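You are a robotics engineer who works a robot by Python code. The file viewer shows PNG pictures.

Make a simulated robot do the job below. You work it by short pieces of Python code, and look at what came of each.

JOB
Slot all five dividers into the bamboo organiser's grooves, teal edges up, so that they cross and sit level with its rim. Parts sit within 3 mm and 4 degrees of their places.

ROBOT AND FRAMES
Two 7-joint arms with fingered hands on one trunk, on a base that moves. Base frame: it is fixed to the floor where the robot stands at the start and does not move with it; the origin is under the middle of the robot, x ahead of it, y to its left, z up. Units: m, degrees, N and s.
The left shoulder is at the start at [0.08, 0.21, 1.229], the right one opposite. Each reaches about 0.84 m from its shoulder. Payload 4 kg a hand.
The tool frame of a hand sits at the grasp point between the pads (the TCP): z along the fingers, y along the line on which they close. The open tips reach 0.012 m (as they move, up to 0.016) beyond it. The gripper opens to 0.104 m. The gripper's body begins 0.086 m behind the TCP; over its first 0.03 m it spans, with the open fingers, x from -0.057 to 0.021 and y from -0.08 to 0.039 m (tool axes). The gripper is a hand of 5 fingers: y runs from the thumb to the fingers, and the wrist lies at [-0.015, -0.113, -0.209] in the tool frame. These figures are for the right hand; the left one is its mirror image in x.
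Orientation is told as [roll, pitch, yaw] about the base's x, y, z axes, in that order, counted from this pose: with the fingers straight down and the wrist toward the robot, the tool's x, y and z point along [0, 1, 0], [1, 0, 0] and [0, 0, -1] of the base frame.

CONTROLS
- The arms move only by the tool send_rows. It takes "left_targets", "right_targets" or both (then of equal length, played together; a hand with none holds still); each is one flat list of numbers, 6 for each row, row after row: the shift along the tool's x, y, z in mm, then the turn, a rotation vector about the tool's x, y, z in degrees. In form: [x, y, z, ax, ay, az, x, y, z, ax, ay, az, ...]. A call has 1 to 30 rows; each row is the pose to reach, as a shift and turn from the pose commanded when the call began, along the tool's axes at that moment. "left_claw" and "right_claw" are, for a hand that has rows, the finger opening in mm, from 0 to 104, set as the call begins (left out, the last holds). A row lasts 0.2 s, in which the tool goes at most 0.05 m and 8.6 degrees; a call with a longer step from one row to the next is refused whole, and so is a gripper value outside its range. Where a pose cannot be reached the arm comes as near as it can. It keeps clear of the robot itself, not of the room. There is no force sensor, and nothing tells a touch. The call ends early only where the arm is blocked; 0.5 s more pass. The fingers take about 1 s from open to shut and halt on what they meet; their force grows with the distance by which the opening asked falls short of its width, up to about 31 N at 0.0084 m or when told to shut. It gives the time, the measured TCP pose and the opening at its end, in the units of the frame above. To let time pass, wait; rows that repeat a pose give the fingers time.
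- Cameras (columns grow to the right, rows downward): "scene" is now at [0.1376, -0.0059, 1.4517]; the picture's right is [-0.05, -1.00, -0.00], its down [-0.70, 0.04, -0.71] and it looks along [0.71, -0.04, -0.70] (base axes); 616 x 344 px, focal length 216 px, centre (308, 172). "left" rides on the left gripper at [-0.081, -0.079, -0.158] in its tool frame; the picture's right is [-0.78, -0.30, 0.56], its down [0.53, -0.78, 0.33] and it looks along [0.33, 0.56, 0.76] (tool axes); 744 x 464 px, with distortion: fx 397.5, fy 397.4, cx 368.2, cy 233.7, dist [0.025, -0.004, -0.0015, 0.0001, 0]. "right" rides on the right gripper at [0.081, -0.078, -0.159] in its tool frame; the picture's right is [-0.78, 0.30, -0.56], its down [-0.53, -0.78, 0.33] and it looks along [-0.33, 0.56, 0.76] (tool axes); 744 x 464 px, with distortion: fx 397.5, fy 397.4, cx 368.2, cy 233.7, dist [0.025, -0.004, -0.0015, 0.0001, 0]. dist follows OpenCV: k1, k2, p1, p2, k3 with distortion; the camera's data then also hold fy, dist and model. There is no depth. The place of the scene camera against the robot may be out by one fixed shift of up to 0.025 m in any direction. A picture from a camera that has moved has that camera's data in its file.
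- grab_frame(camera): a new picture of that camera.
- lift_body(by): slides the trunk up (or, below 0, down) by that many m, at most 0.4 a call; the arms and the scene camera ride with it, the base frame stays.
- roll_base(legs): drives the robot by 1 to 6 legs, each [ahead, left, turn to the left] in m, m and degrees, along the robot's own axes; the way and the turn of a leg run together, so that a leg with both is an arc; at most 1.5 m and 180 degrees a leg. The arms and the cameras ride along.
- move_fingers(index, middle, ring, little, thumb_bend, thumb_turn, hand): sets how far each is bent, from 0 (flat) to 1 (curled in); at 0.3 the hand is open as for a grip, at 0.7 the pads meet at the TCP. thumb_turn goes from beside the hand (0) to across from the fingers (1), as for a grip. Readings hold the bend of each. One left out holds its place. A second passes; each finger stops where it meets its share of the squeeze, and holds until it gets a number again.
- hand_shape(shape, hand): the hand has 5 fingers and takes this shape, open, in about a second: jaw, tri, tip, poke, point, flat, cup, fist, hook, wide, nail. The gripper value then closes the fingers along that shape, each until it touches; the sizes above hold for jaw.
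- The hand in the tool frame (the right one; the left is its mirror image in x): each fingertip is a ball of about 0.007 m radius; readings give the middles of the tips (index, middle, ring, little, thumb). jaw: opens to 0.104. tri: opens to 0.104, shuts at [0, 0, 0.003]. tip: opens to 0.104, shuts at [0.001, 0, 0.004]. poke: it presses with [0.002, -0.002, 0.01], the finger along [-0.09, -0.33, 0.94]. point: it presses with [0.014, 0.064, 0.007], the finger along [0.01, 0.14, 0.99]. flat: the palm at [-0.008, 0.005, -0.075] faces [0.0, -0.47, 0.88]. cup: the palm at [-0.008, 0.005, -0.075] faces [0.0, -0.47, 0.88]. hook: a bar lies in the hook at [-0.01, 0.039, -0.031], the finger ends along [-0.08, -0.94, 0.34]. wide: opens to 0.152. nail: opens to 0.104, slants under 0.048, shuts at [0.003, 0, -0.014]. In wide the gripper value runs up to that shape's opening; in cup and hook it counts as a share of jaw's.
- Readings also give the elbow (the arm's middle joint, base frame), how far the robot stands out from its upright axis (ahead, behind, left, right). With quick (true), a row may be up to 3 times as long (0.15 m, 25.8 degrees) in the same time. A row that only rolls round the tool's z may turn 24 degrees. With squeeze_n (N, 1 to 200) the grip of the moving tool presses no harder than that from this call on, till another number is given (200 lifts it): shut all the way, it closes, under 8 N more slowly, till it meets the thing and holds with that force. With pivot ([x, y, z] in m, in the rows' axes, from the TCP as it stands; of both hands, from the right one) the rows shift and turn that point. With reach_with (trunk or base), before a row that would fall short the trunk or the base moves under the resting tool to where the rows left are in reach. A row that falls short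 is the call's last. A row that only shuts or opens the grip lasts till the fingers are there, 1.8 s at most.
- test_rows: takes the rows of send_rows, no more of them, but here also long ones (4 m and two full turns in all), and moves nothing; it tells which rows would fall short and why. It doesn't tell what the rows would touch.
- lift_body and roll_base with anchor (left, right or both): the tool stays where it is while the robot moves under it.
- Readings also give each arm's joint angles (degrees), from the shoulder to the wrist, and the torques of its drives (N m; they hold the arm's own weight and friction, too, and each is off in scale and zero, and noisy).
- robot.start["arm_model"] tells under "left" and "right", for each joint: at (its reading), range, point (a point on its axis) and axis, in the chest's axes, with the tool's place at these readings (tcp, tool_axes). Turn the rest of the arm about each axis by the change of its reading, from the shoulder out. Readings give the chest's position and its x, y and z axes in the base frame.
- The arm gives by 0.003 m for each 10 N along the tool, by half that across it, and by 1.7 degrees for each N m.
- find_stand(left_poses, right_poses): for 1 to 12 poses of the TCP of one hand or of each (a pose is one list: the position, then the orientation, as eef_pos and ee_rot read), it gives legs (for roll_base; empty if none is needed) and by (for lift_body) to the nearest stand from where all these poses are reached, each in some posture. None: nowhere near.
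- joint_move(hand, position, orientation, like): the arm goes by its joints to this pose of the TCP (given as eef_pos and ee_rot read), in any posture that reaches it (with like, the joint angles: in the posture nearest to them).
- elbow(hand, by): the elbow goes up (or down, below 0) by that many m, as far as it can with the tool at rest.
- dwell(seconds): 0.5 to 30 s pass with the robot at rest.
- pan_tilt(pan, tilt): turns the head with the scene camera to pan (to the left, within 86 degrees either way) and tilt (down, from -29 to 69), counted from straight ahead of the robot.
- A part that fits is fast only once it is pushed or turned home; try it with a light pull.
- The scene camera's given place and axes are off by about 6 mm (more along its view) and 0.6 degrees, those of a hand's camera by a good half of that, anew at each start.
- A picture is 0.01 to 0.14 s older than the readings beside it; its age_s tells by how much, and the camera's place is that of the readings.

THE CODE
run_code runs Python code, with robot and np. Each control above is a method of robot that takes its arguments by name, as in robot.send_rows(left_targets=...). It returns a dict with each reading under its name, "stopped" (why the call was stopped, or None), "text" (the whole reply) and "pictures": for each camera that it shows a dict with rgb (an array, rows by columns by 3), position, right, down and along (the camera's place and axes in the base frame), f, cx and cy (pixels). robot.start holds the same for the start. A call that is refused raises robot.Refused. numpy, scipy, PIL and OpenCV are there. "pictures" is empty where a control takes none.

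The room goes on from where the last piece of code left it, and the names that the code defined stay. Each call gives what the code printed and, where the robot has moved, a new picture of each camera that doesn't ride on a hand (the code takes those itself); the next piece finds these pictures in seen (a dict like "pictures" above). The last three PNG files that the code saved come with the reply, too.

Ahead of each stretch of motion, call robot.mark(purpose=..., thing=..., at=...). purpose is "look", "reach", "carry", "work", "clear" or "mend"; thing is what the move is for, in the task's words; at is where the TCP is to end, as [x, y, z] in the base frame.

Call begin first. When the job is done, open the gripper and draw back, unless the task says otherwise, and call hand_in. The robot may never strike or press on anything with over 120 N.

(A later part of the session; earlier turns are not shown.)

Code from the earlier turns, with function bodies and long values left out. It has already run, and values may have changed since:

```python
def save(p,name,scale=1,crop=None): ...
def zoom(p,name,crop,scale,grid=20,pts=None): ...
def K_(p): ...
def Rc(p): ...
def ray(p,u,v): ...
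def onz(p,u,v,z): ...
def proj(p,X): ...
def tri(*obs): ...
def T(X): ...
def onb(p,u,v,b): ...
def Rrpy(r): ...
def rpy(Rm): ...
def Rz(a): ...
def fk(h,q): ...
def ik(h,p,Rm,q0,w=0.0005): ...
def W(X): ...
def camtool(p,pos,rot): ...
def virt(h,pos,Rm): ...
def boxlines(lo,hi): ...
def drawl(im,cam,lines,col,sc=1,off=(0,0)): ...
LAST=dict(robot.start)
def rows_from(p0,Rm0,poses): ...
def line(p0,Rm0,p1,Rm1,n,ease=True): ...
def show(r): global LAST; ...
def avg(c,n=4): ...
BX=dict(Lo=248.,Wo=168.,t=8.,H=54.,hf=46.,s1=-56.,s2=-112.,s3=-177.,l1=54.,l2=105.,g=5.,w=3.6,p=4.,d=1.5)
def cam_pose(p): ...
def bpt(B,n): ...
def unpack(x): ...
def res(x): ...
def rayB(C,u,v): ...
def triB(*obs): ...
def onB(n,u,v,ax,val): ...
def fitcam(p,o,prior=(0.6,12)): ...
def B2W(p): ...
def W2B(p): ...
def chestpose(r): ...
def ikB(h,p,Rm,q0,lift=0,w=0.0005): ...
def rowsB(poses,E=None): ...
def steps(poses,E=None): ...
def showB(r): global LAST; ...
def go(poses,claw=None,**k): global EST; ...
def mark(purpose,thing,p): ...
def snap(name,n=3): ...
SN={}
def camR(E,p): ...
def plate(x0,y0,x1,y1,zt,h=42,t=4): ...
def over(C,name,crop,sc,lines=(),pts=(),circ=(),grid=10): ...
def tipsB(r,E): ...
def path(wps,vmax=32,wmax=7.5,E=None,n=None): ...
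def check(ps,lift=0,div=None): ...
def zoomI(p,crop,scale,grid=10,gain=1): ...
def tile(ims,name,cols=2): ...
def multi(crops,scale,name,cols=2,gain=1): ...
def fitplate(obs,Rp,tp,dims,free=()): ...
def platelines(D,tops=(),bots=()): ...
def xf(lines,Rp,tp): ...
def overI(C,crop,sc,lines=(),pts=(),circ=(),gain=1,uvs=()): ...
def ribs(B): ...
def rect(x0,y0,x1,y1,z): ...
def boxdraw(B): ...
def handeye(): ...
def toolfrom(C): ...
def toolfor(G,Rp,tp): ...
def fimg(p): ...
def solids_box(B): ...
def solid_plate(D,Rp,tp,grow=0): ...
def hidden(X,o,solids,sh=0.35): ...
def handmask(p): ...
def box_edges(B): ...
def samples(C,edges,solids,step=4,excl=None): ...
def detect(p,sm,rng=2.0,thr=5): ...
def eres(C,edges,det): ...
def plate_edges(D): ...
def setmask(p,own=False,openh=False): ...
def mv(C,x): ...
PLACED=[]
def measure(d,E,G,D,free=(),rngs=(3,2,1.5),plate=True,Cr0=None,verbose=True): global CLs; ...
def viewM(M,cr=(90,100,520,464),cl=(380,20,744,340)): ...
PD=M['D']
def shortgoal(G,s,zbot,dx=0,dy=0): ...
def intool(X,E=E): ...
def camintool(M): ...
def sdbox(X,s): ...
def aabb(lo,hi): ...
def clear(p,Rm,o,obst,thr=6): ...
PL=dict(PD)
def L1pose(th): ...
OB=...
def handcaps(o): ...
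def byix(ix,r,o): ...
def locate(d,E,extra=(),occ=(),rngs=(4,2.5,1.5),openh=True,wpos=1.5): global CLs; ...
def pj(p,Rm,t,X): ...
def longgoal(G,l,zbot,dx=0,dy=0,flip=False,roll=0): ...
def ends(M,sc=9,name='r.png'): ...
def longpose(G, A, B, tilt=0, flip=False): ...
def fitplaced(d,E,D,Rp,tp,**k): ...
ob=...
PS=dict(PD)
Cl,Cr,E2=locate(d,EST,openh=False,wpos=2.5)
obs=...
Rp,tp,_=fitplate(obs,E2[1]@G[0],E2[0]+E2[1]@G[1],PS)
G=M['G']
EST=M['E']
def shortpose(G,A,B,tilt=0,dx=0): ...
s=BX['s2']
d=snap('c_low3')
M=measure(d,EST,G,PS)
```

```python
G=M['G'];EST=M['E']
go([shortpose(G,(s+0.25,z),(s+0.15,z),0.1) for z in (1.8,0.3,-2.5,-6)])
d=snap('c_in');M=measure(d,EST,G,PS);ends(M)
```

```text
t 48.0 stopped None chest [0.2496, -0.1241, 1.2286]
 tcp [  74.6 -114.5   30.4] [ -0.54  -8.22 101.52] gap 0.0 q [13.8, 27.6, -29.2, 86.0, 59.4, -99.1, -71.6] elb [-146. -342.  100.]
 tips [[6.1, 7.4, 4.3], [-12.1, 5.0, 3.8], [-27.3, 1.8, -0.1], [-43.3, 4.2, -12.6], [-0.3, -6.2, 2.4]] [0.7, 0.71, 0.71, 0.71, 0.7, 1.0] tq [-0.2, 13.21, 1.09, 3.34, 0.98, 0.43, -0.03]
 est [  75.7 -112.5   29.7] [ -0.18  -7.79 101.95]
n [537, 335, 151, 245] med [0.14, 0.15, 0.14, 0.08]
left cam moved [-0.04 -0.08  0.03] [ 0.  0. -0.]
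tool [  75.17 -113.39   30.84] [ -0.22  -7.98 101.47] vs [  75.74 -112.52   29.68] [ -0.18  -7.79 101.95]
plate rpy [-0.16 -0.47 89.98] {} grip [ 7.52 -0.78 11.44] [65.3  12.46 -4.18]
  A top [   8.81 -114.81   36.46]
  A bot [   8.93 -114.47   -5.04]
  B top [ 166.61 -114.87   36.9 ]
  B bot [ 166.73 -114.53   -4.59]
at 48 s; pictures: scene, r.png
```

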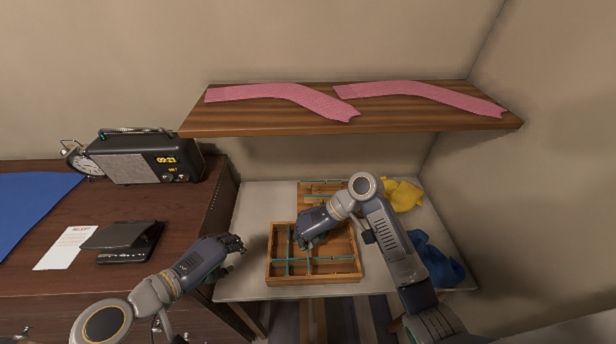

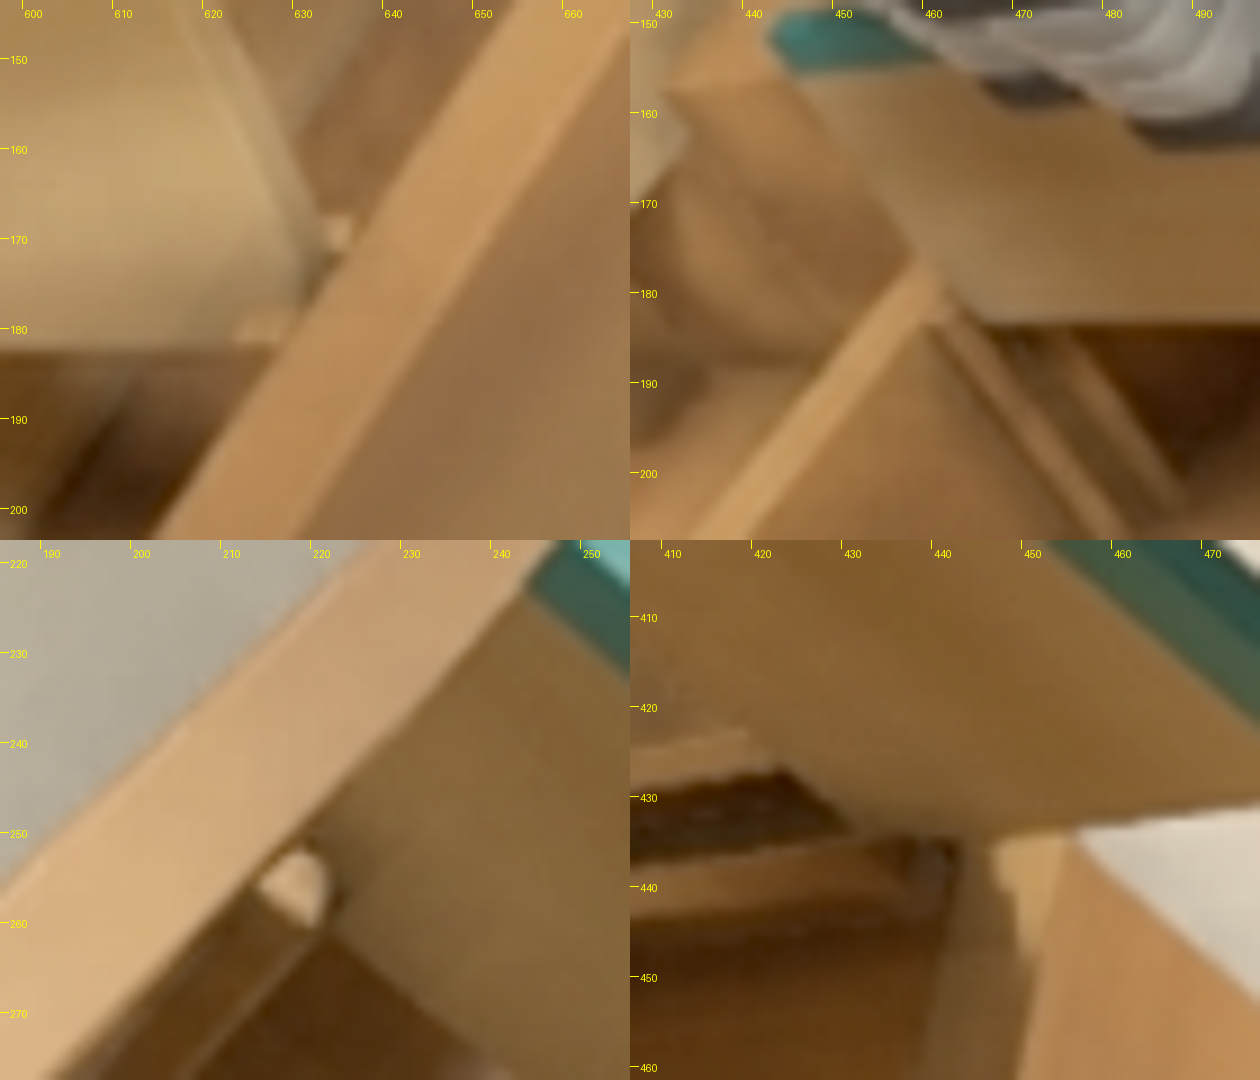

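```python
G=M['G'];EST=M['E']
mark('work','second short divider',shortpose(G,(s,-42),(s,-42))[0])
go([shortpose(G,(s+0.1,z),(s+0.1,z)) for z in (-9,-16,-23,-31,-38,-42.6)])
d=snap('c_seat');M=measure(d,EST,G,PS);viewM(M,cr=(90,60,520,464),cl=(400,20,744,340))
```

```text
t 49.5 stopped None chest [0.2493, -0.1245, 1.2288]
 tcp [  76.  -113.2   -6.2] [ -0.34  -7.82 101.52] gap 0.0 q [13.7, 25.3, -30.0, 81.6, 57.3, -95.1, -76.5] elb [-155. -339.   97.]
 tips [[5.4, 7.0, 3.9], [-12.1, 5.0, 3.8], [-27.3, 1.8, -0.1], [-43.3, 4.2, -12.6], [-1.4, -6.0, 1.7]] [0.7, 0.71, 0.71, 0.71, 0.7, 1.0] tq [0.14, 11.5, 0.68, 3.03, 0.44, 0.37, -0.07]
 est [  75.6 -112.6   -6.9] [  0.03  -7.55 101.45]
n [527, 447, 93, 190] med [0.15, 0.19, 0.1, 0.05]
left cam moved [-0.63 -1.05  0.04] [0.01 0.01 0.01]
tool [  75.64 -112.05   -6.09] [ -0.31  -7.6  101.53] vs [  75.6  -112.62   -6.92] [  0.03  -7.55 101.45]
plate rpy [ 0.04 -0.09 89.95] {} grip [ 7.5  -0.43 11.55] [64.82 12.37 -5.31]
  A top [   9.79 -113.64    0.46]
  A bot [   9.76 -113.58  -41.04]
  B top [ 167.59 -113.78    0.36]
  B bot [ 167.56 -113.71  -41.14]
at 49 s; pictures: scene, r.png, l.png
```

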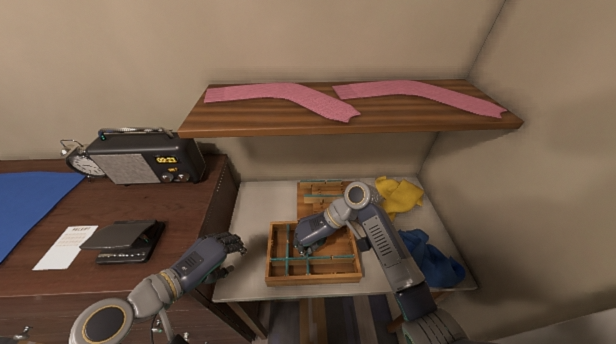

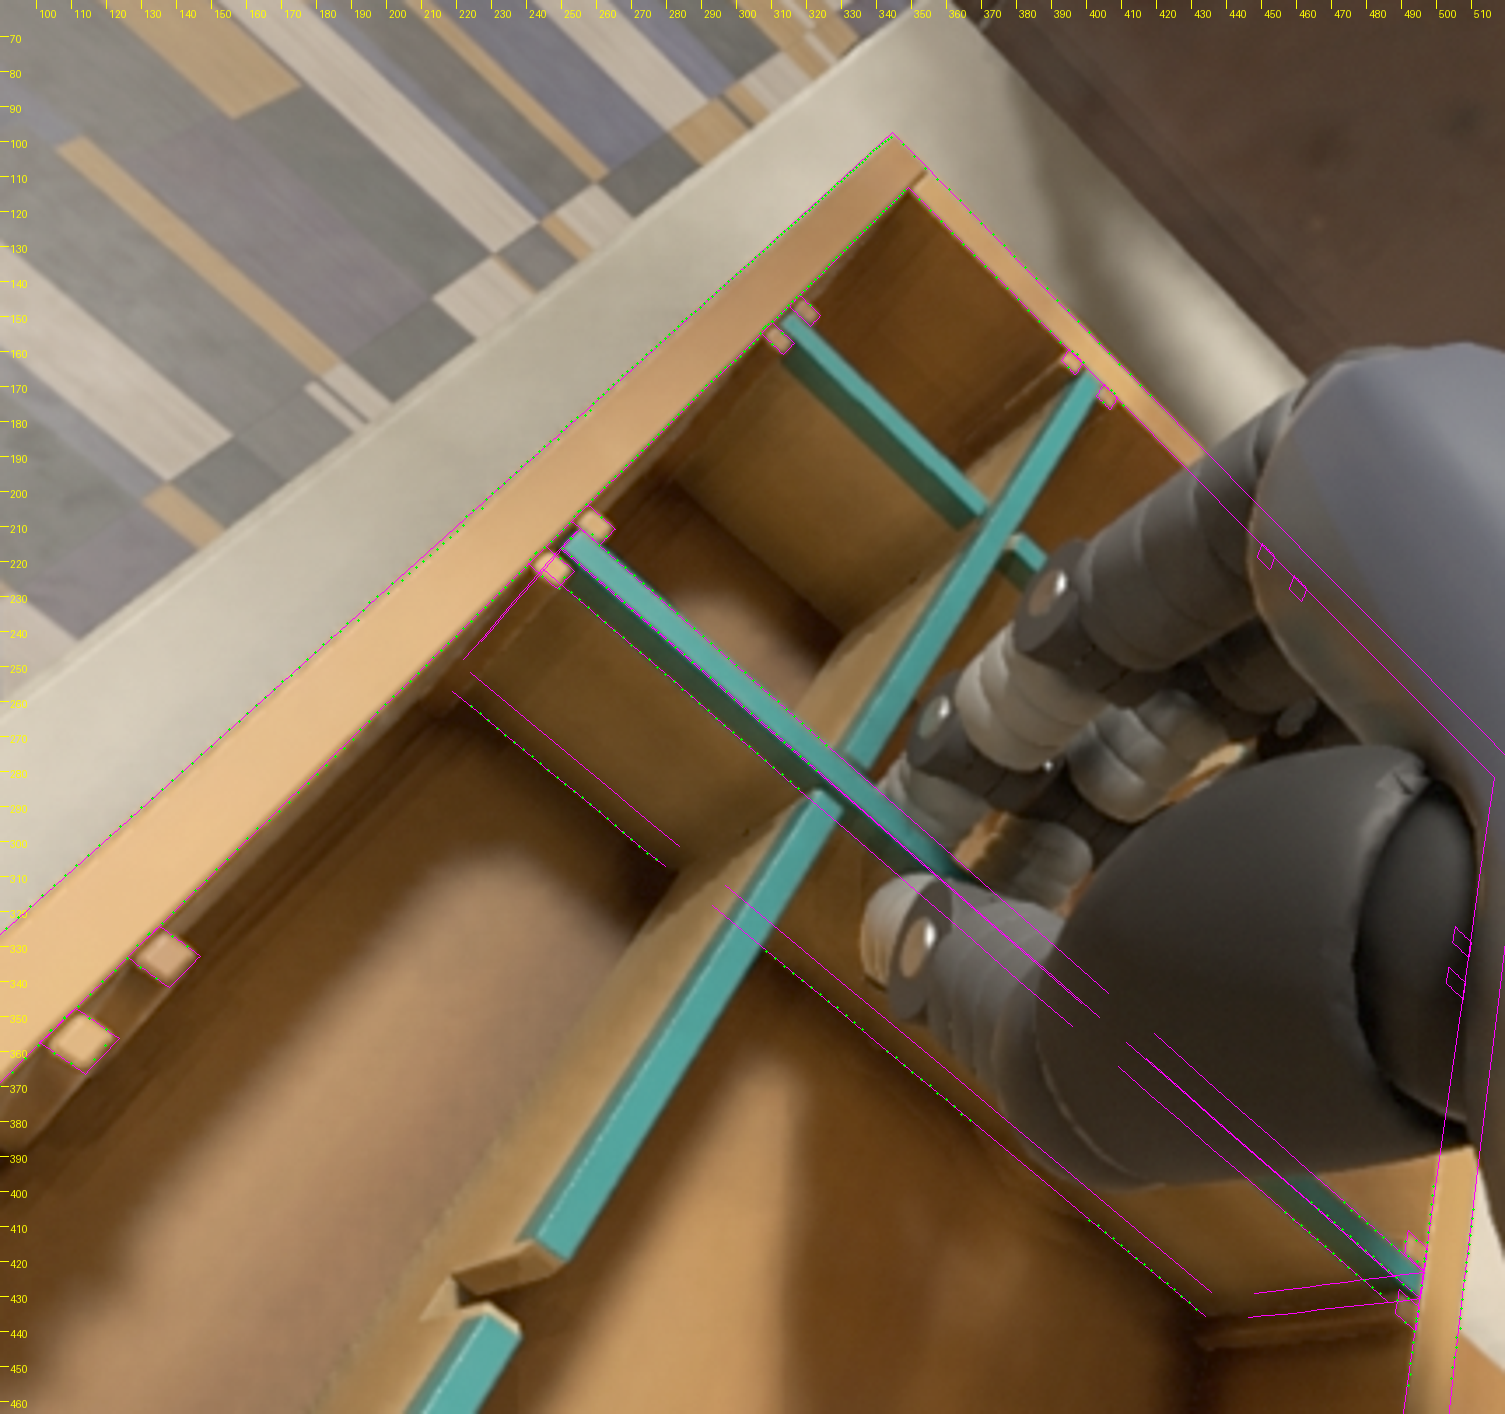

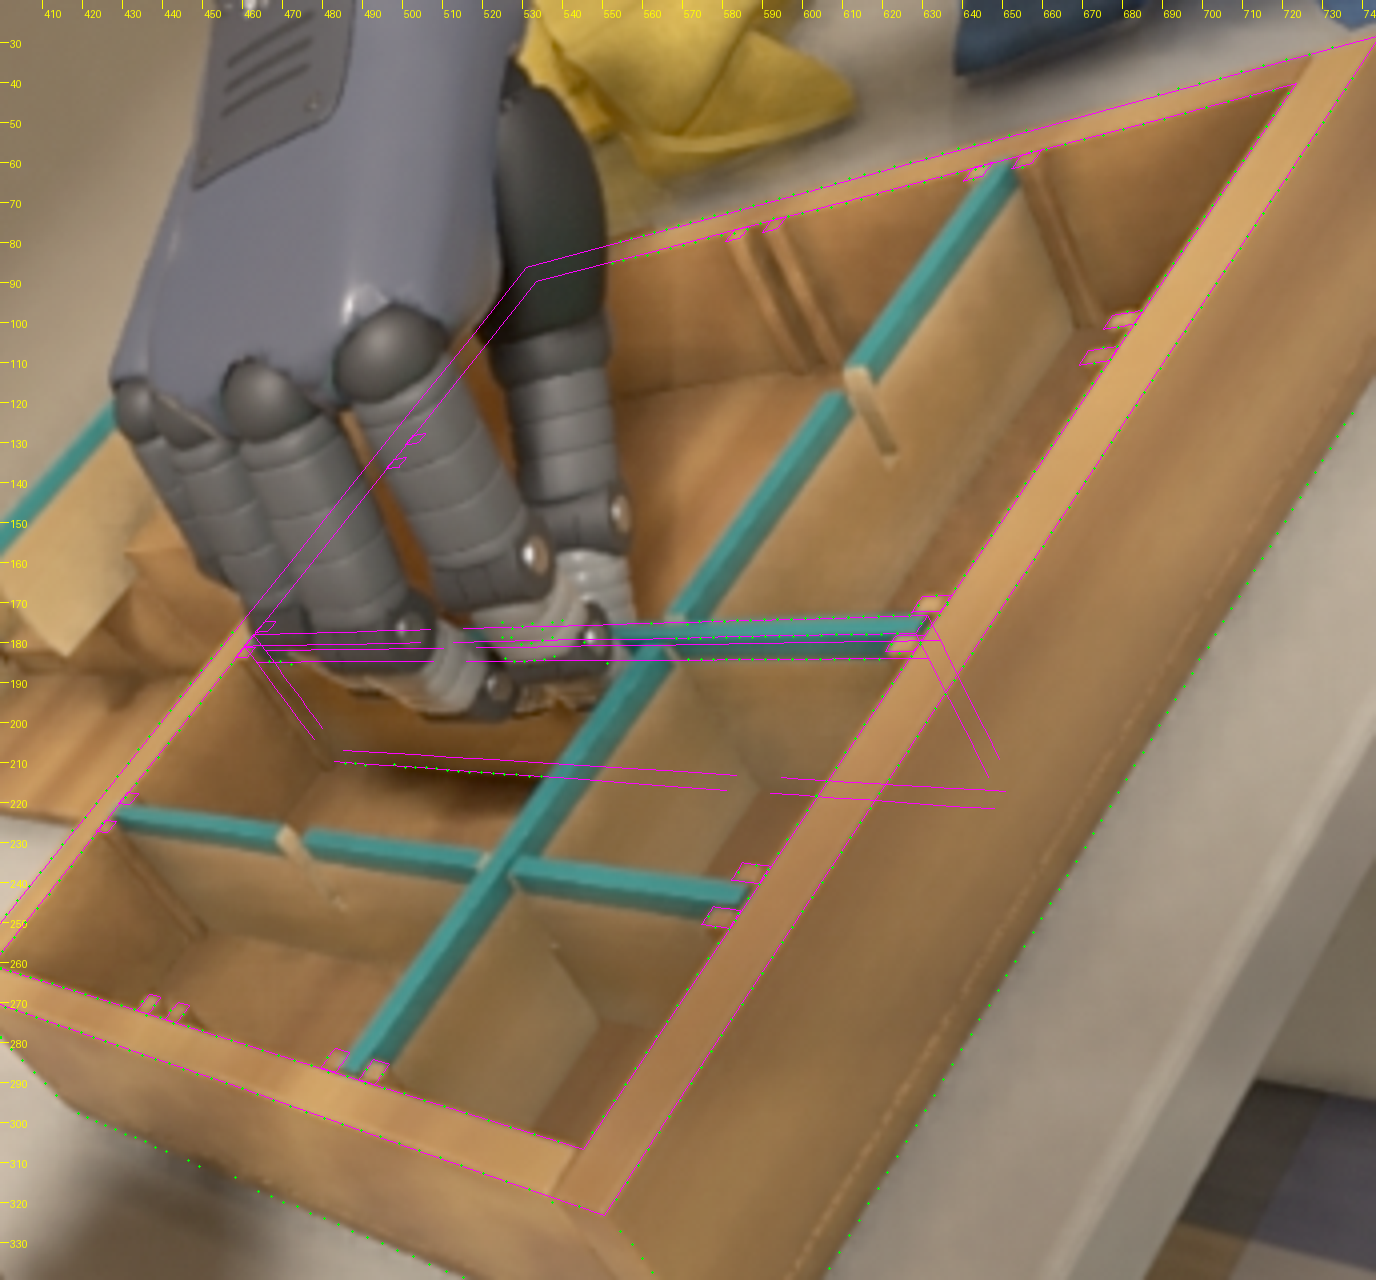

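```python
PLACED.append((dict(PS),M['Rp'],M['tp']));MB=M
EST=[M['E'][0]+[0,-0.3,-0.6],M['E'][1]];CLs=M['Cl'][1:]
r0=rpy(EST[1])
mark('clear','second short divider',EST[0]+[0,0,30])
go([(EST[0]+[0,0,0.8],EST[1])],claw=14)
ps=path([(EST[0]+[0,0,26],r0,14),((120,-125,55),(0,-10,70)),((215,-148,69),(0,-12,28)),((280,-158,67),(0,-10,11)),((325,-161,52),(0,-7,8),28),((348.5,-162,24),(0,-7,8),20)],wmax=8)
check(ps)
ob=dict(OB,Sc=ob['Sc'],wall=aabb((403,-700,-100),(450,200,400)))
for p,Rm in ps:
    c=clear(p,Rm,14,ob,14)
    if c: print(p.round(),c)
mark('reach','third short divider',(349,-162,-4))
go(ps)
d=snap('d_pre')
rack_l=xf(plate_edges(PS),*ob['Sc'][:2])+rect(333.5,-162,340.5,-170,-16)
overI(camR(EST,d['right']),(100,100,460,464),4,rack_l,circ=tipsB(LAST,EST),gain=0.8).save('r.png')
overI((d['left'],)+tuple(CLs),(330,60,490,240),7,rack_l,circ=tipsB(LAST,EST),gain=0.8).save('l.png')
```

```text
t 51.0 stopped None chest [0.2495, -0.124, 1.2286]
 tcp [  76.4 -113.4   -7.6] [ -0.34  -7.72 101.52] gap 0.0137 q [13.6, 25.3, -30.0, 81.5, 57.3, -95.0, -76.5] elb [-155. -339.   97.]
 tips [[5.9, 14.3, 4.1], [-11.1, 13.7, 4.3], [-27.9, 13.3, 0.3], [-43.4, 17.0, -12.5], [-1.1, -15.4, 2.8]] [0.65, 0.64, 0.65, 0.64, 0.65, 1.0] tq [0.25, 13.4, 1.32, 3.68, 1.06, 0.24, -0.03]
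 est [  75.6 -112.3   -5.9] [ -0.31  -7.6  101.53]
[  76. -112.    6.] [ -0.  -8. 102.] q [ 13.  27. -30.  82.  58. -96. -75.] 0.0 wr [ 117. -247.  198.] shelf gap 102 
[  76. -112.   16.] [ -0.  -8. 102.] q [ 13.  27. -30.  83.  58. -97. -73.] 0.0 wr [ 117. -247.  209.] shelf gap 92 
[  77. -113.   25.] [ -0.  -8. 101.] q [ 13.  28. -29.  85.  59. -98. -72.] 0.0 wr [ 117. -248.  217.] shelf gap 84 
[  82. -114.   33.] [-0. -8. 97.] q [ 13.  27. -28.  86.  58. -97. -68.] 0.0 wr [ 112. -253.  225.] shelf gap 79 
[  91. -117.   41.] [-0. -9. 90.] q [ 14.  26. -27.  89.  56. -95. -63.] 0.0 wr [ 105. -260.  231.] shelf gap 77 
[ 102. -120.   47.] [-0. -9. 82.] q [ 14.  25. -26.  92.  53. -91. -57.] 0.0 wr [  96. -266.  236.] shelf gap 77 
[ 113. -123.   53.] [ -0. -10.  74.] q [ 14.  24. -25.  94.  50. -88. -52.] 0.0 wr [  88. -269.  240.] shelf gap 79 
[ 124. -126.   56.] [ -0. -10.  68.] q [ 14.  23. -24.  96.  47. -85. -47.] 0.0 wr [  82. -269.  242.] shelf gap 81 
[ 135. -129.   59.] [  0. -11.  62.] q [ 14.  22. -24.  97.  43. -82. -42.] 0.0 wr [  77. -268.  244.] shelf gap 83 
[ 147. -132.   62.] [  0. -11.  56.] q [ 13.  22. -24.  98.  40. -79. -37.] 0.0 wr [  74. -265.  246.] shelf gap 84 
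[ 160. -136.   65.] [  0. -11.  50.] q [ 12.  22. -23.  98.  35. -77. -31.] 0.0 wr [  72. -261.  248.] shelf gap 84 
[ 174. -139.   67.] [  0. -12.  43.] q [ 11.  22. -23.  98.  31. -74. -25.] 0.0 wr [  73. -255.  249.] shelf gap 82 
[ 189. -143.   68.] [  0. -12.  37.] q [  9.  23. -23.  97.  26. -72. -19.] 0.0 wr [  76. -248.  250.] shelf gap 80 
[ 205. -146.   69.] [  0. -12.  31.] q [  7.  24. -22.  95.  20. -70. -12.] 0.0 wr [  81. -239.  250.] shelf gap 76 
[ 224. -150.   69.] [  0. -12.  25.] q [  5.  26. -22.  93.  15. -68.  -5.] 0.0 wr [  90. -229.  250.] shelf gap 69 
[ 247. -154.   68.] [ -0. -11.  18.] q [  3.  29. -21.  88.   8. -67.   4.] 0.0 wr [ 107. -215.  251.] shelf gap 58 
[ 272. -157.   67.] [  0. -10.  12.] q [  0.  33. -21.  82.   4. -67.  11.] 0.0 wr [ 129. -203.  253.] shelf gap 46 
[ 294. -159.   65.] [-0. -9. 10.] q [ -1.  38. -20.  76.   3. -66.  13.] 0.0 wr [ 154. -198.  253.] shelf gap 40 
[ 315. -160.   57.] [-0. -7.  8.] q [ -2.  42. -20.  68.   3. -65.  14.] 0.0 wr [ 179. -195.  250.] shelf gap 43 
[ 330. -161.   48.] [-0. -7.  8.] q [ -2.  44. -19.  63.   4. -62.  14.] 0.0 wr [ 195. -195.  242.] shelf gap 51 
[ 341. -162.   37.] [-0. -7.  8.] q [ -3.  46. -19.  58.   4. -59.  14.] 0.0 wr [ 207. -196.  231.] shelf gap 62 
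[ 348. -162.   24.] [-0. -7.  8.] q [ -3.  46. -19.  54.   4. -55.  14.] 0.0 wr [ 214. -196.  218.] shelf gap 75 
[ 348. -162.   24.] {'wall': (9.2, 'mid3')}
t 55.7 stopped None chest [0.2524, -0.1241, 1.2291]
 tcp [ 351.7 -160.1   21.7] [ 0.32 -6.74  8.22] gap 0.0136 q [-2.4, 45.9, -20.2, 54.9, 5.2, -55.7, 13.8] elb [ -60. -300.  151.]
 tips [[5.9, 14.3, 4.1], [-11.1, 13.7, 4.3], [-27.9, 13.3, 0.3], [-43.4, 17.0, -12.5], [-1.1, -15.4, 2.8]] [0.64, 0.64, 0.65, 0.64, 0.65, 1.0] tq [0.04, 20.34, 0.92, 4.4, -0.41, 1.12, 0.01]
 est [ 348.5 -162.    24. ] [-0. -7.  8.]
at 56 s; pictures: scene, r.png, l.png
```

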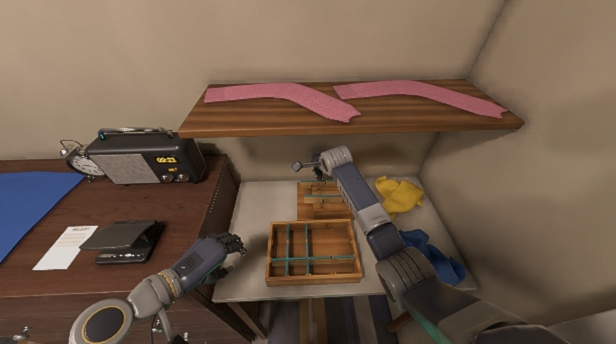

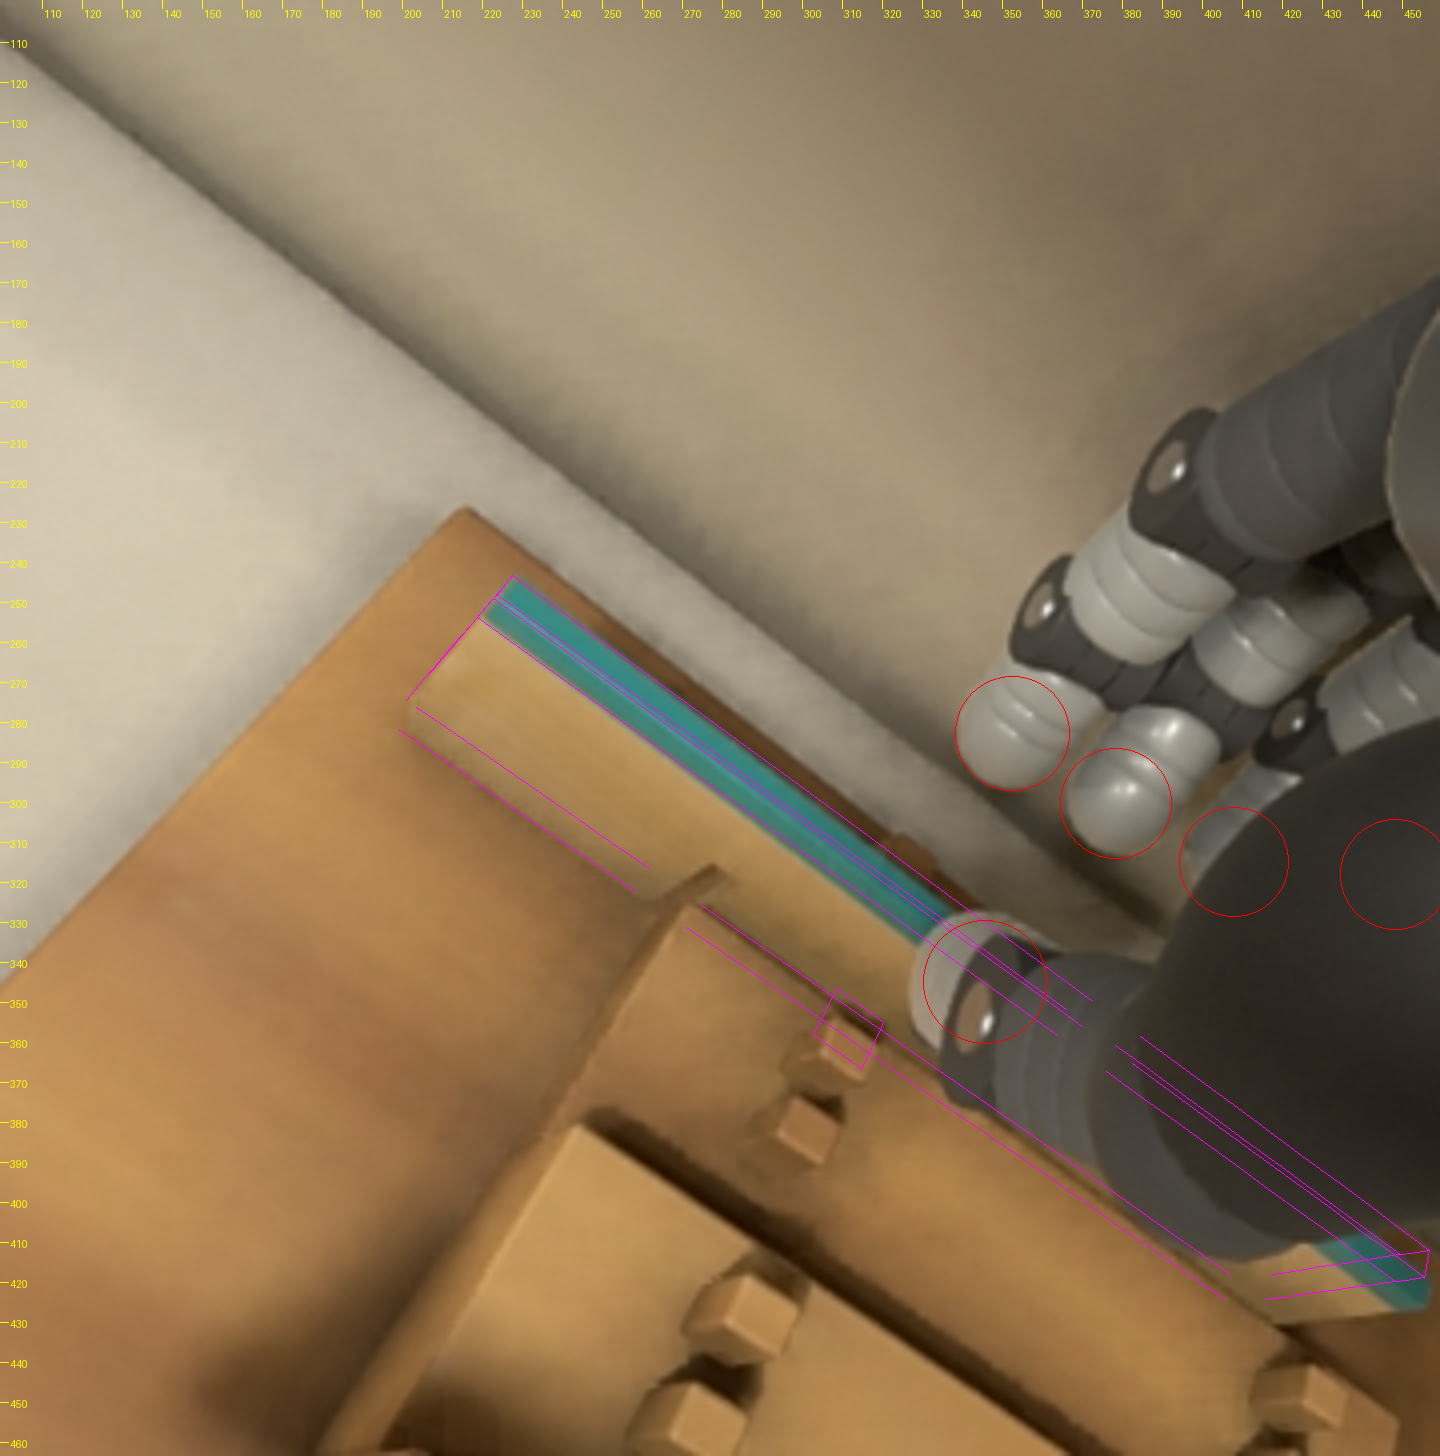

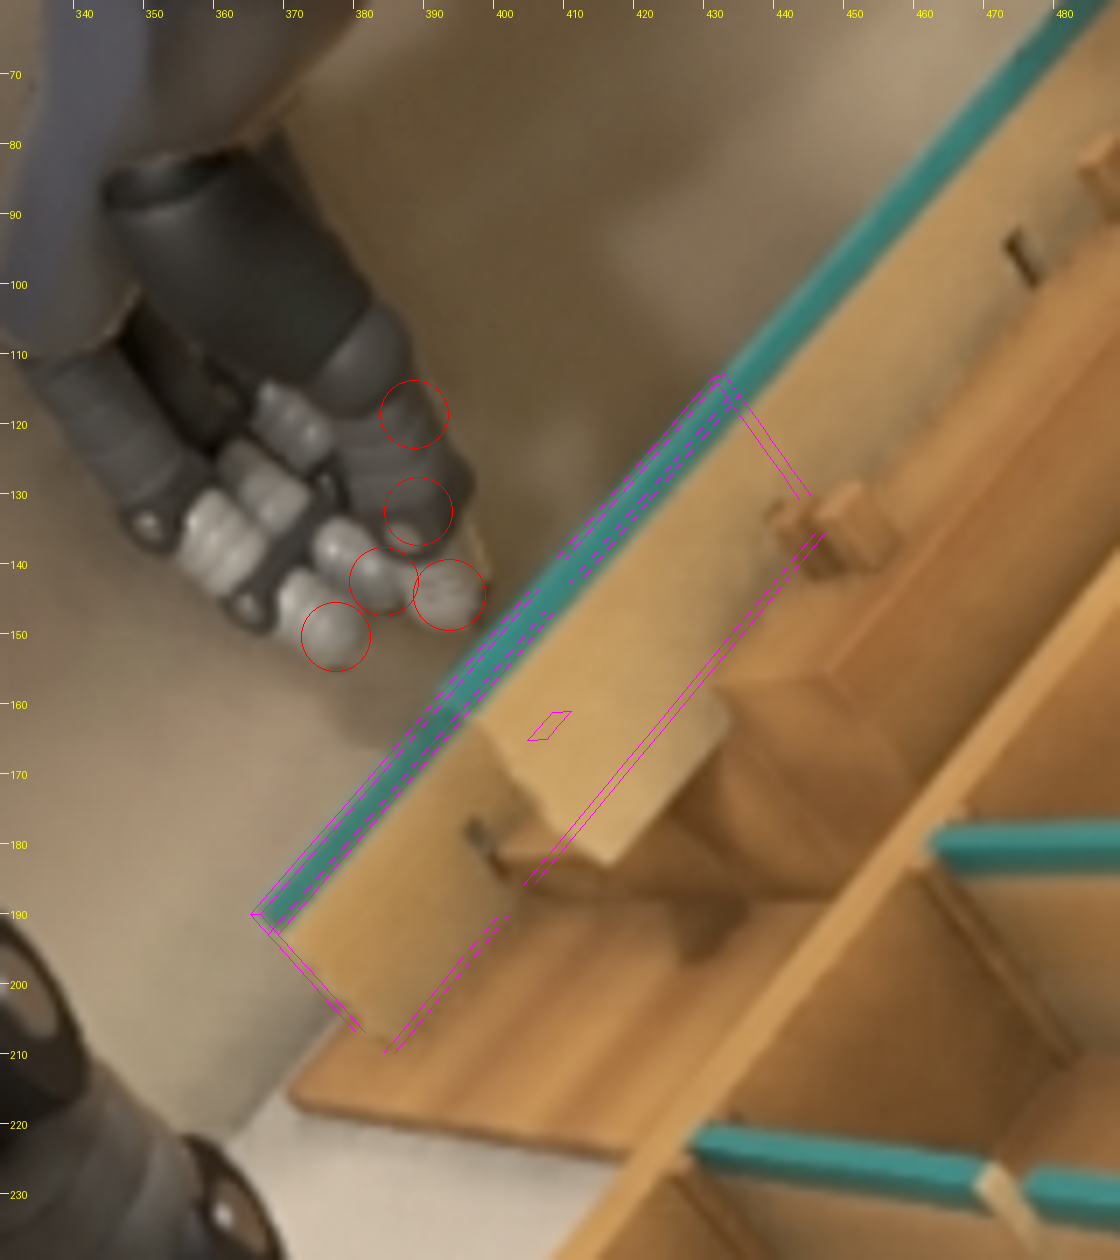

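```python
Ck=camR(EST,d['right'])
a=onB(Ck,228.5,244,2,0.6);b=onB(Ck,337,326,2,0.6);c=onB(Ck,457,419,2,0.6);print(a,b,c)
xc=np.interp(162,[-a[1],-b[1],-c[1]],[a[0],b[0],c[0]])-2;print('centre x',xc,'post',onB(Ck,312,360,2,-16))
yT=a[1]-65.5
go([(np.array(p,float),EST[1]) for p in [(xc-0.3,yT,18),(xc-0.5,yT,8),(xc-0.5,yT,0),(xc-0.5,yT,-4.3)]])
go([(EST[0]+[0.4,0,0],EST[1])],claw=0)
d=snap('d_grip',2)
overI(camR(EST,d['right']),(100,100,500,464),3.5,[],gain=0.8).save('r.png')
```

```text
[350.6 -97.    0.6] [ 350.4 -164.8    0.6] [ 349.3 -255.4    0.6]
centre x 348.4082595870206 post [ 335.6 -166.9  -16. ]
t 56.9 stopped None chest [0.2519, -0.1243, 1.2292]
 tcp [ 349.9 -161.9   -7.1] [ 0.32 -6.94  8.12] gap 0.0136 q [-2.6, 44.4, -20.3, 51.7, 4.6, -51.1, 14.0] elb [ -63. -299.  150.]
 tips [[5.9, 14.3, 4.1], [-11.1, 13.7, 4.3], [-27.9, 13.3, 0.3], [-43.4, 17.0, -12.5], [0.1, -15.0, 2.6]] [0.64, 0.64, 0.65, 0.64, 0.65, 1.0] tq [0.69, 20.07, 0.85, 4.52, -0.26, 0.98, -0.08]
 est [ 347.9 -162.5   -4.3] [-0. -7.  8.]
t 58.2 stopped None chest [0.2521, -0.1242, 1.2291]
 tcp [ 351.  -164.1   -7.2] [ 0.32 -6.94  8.12] gap 0.0018 q [-2.7, 44.6, -20.2, 51.3, 4.6, -50.9, 14.1] elb [ -64. -301.  148.]
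 tips [[5.9, 5.1, 4.6], [-11.1, 4.9, 2.0], [-26.8, 1.9, 0.1], [-43.5, 2.9, -12.0], [0.2, -10.3, 2.4]] [0.7, 0.71, 0.71, 0.72, 0.67, 1.0] tq [0.3, 19.67, 0.63, 4.31, -0.25, 0.96, -0.02]
 est [ 348.3 -162.5   -4.3] [-0. -7.  8.]
at 58 s; pictures: scene, r.png
```

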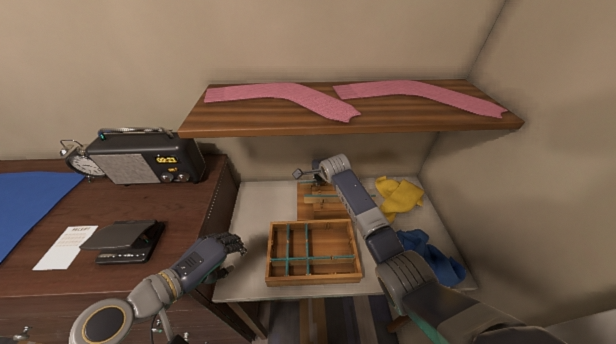

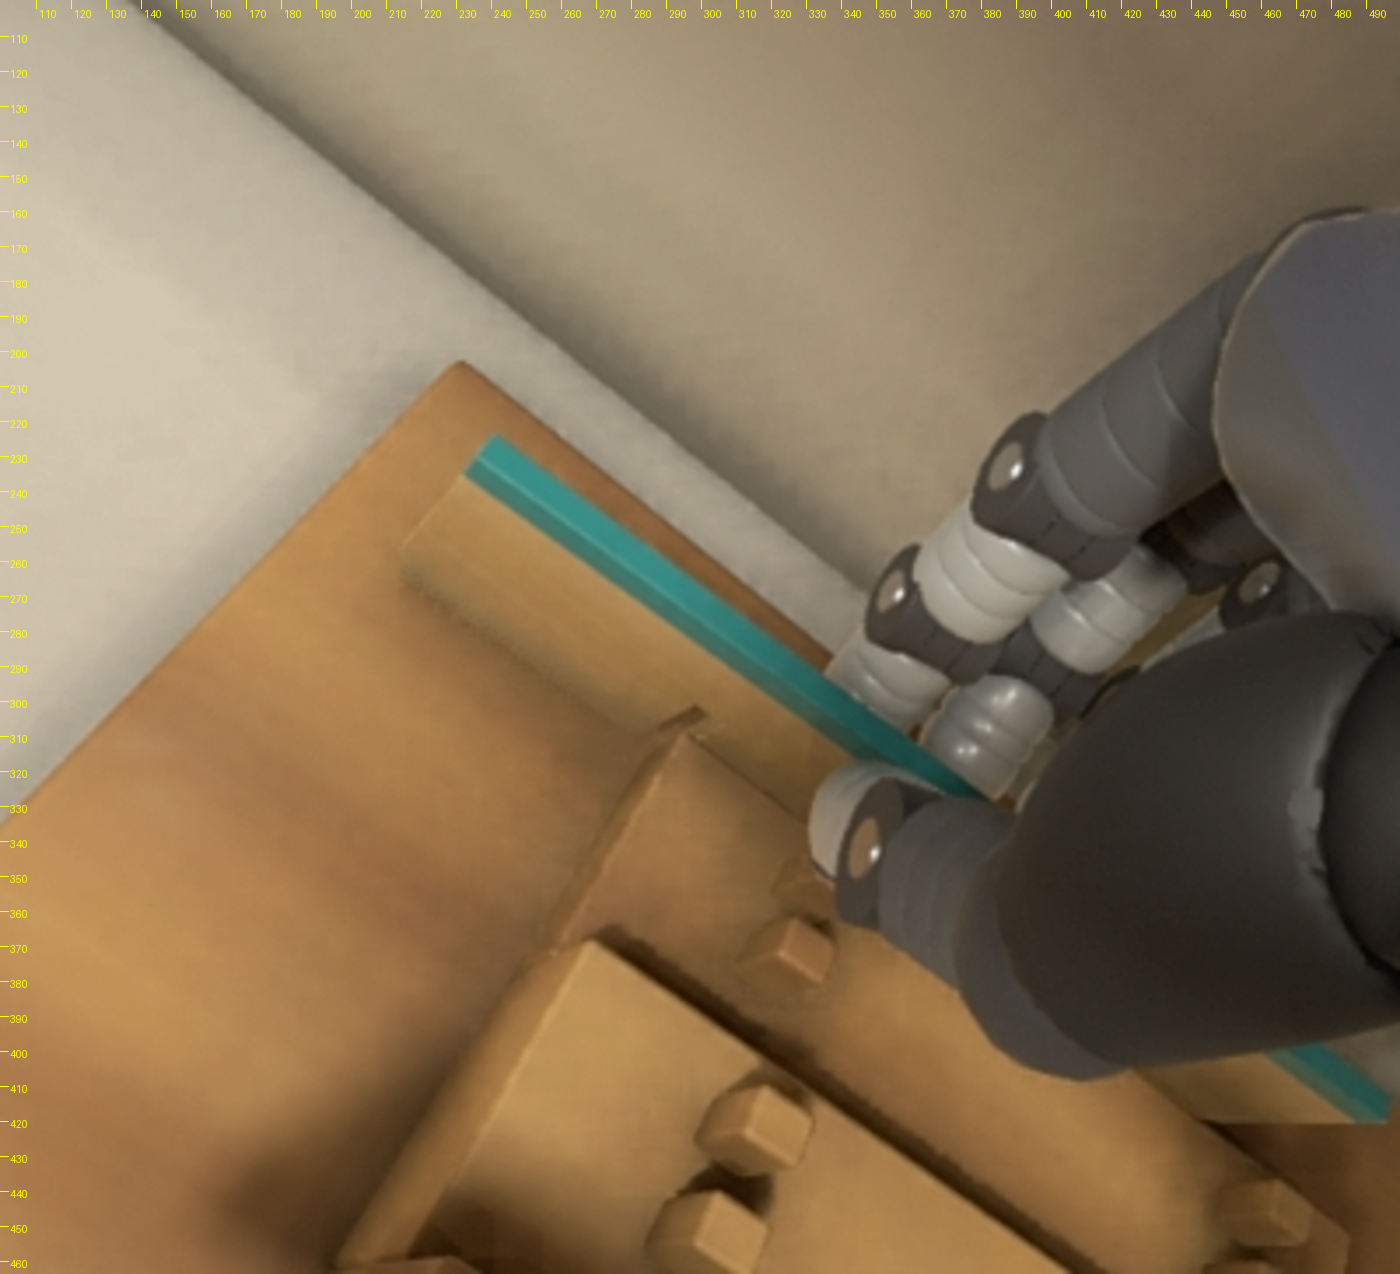

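```python
G=(MB['G'][0],MB['G'][1]+np.array([0,0,1.0]))
mark('carry','third short divider',shortgoal(G,'s3',-42)[0])
p0=EST[0].copy()
go([(p0+np.array(v),Rrpy(r)) for v,r in [((0.5,0,5),(0,-7,9)),((0.5,0,15),(0,-7.5,10.5)),((0,0,28),(0,-8,11.5))]],claw=0)
d=snap('d_lift',2)
overI(camR(EST,d['right']),(100,100,500,464),3.5,xf(plate_edges(PS),EST[1]@G[0],EST[0]+EST[1]@G[1]),gain=0.8).save('r.png')
```

```text
t 59.3 stopped None chest [0.2521, -0.1242, 1.2291]
 tcp [ 350.3 -164.1   20.6] [-0.18 -7.84 11.52] gap 0.0002 q [-1.2, 44.8, -20.3, 56.0, 8.0, -54.0, 8.7] elb [ -62. -304.  151.]
 tips [[4.9, 4.5, 4.4], [-10.0, 3.5, 2.9], [-26.8, 1.9, 0.1], [-43.5, 2.9, -12.0], [0.5, -9.1, 3.1]] [0.7, 0.71, 0.71, 0.72, 0.68, 1.0] tq [0.22, 21.37, 0.87, 4.08, -0.19, 1.15, -0.03]
 est [ 348.3 -162.5   23.7] [ 0.  -8.  11.5]
at 59 s; pictures: scene, r.png
```

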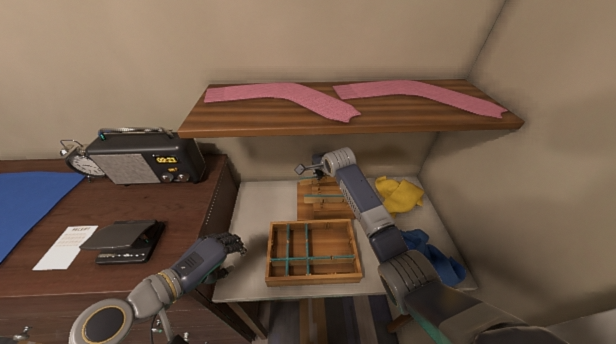

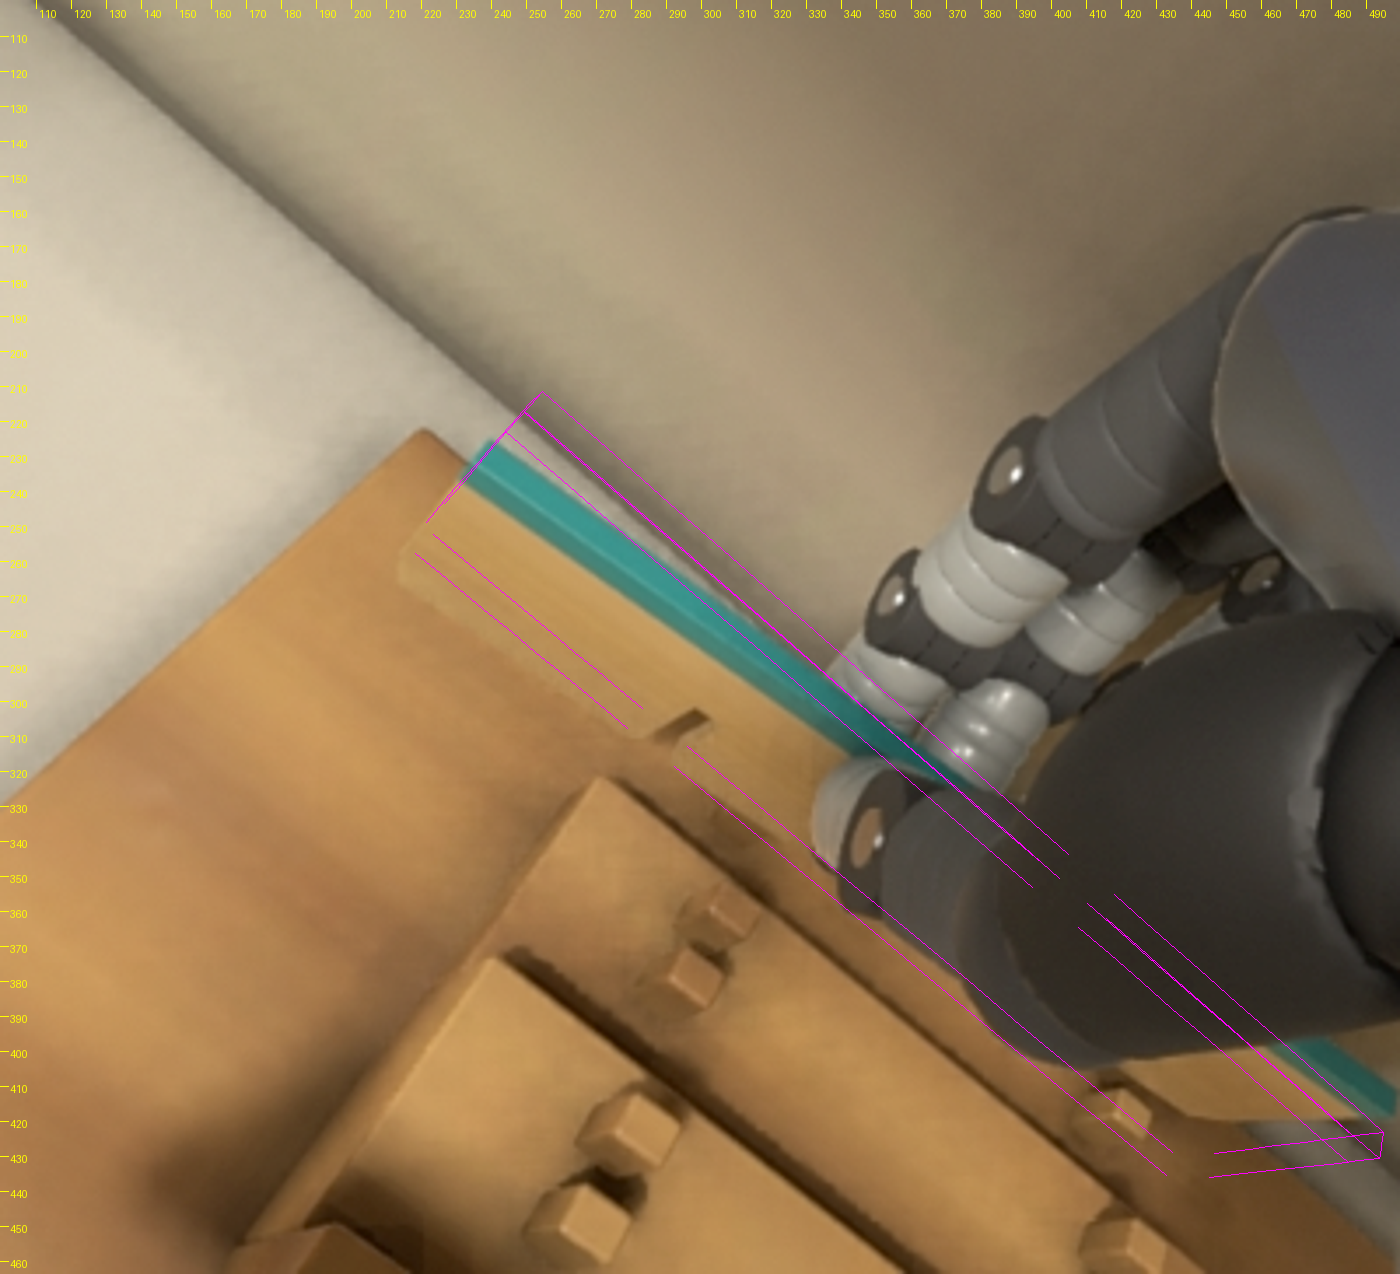

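```python
print(PS,PL,PD,BX)
print(EST[0],rpy(EST[1]))
print(G)
```

```text
{'Ln': 157.8, 'h': 41.5, 't': 4.0, 'ht': 5.6, 'cx': np.float64(1.6520734165913071), 'cz': np.float64(8.049647624671309), 'tops': (96.9,), 'bots': (45.2,)} {'Ln': 237.0, 'h': 41.5, 't': 4.0, 'ht': 5.6, 'cx': np.float64(1.6520734165913071), 'cz': np.float64(8.049647624671309), 'tops': (105, 172.4), 'bots': (47.4,)} {'Ln': 157.8, 'h': 41.5, 't': 4.0, 'ht': 5.6, 'cx': np.float64(1.6520734165913071), 'cz': np.float64(8.049647624671309), 'tops': (45.2, 96.9), 'bots': ()} {'Lo': np.float64(255.8873342693257), 'Wo': np.float64(176.31566774179893), 't': np.float64(8.508331183401333), 'H': np.float64(48.610164144908026), 'hf': np.float64(40.02421256556991), 's1': np.float64(-56.53430097731461), 's2': np.float64(-114.11954059537248), 's3': np.float64(-181.55935370818054), 'l1': np.float64(54.451680330894135), 'l2': np.float64(105.9828393798182), 'g': np.float64(5.396586124856945), 'w': np.float64(3.512714594873826), 'p': np.float64(4.326105153804165), 'd': np.float64(-0.15532895869026647)}
[ 348.3083 -162.5      23.7   ] [ 0.  -8.  11.5]
(array([[ 0.9798, -0.2001,  0.0058],
       [ 0.1991,  0.9713, -0.1305],
       [ 0.0205,  0.129 ,  0.9914]]), array([64.8161, 12.365 , -4.3128]))
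at 59 s; pictures: none, as the robot has not moved
```

```python
d=SN['d_lift']
Cr=camR(EST,d['right'])
Rp,tp=EST[1]@G[0],EST[0]+EST[1]@G[1]
overI(Cr,(150,150,600,464),4,xf(plate_edges(PS),Rp,tp),gain=0.8).save('r.png')
```

```text
at 59 s; pictures: r.png
```

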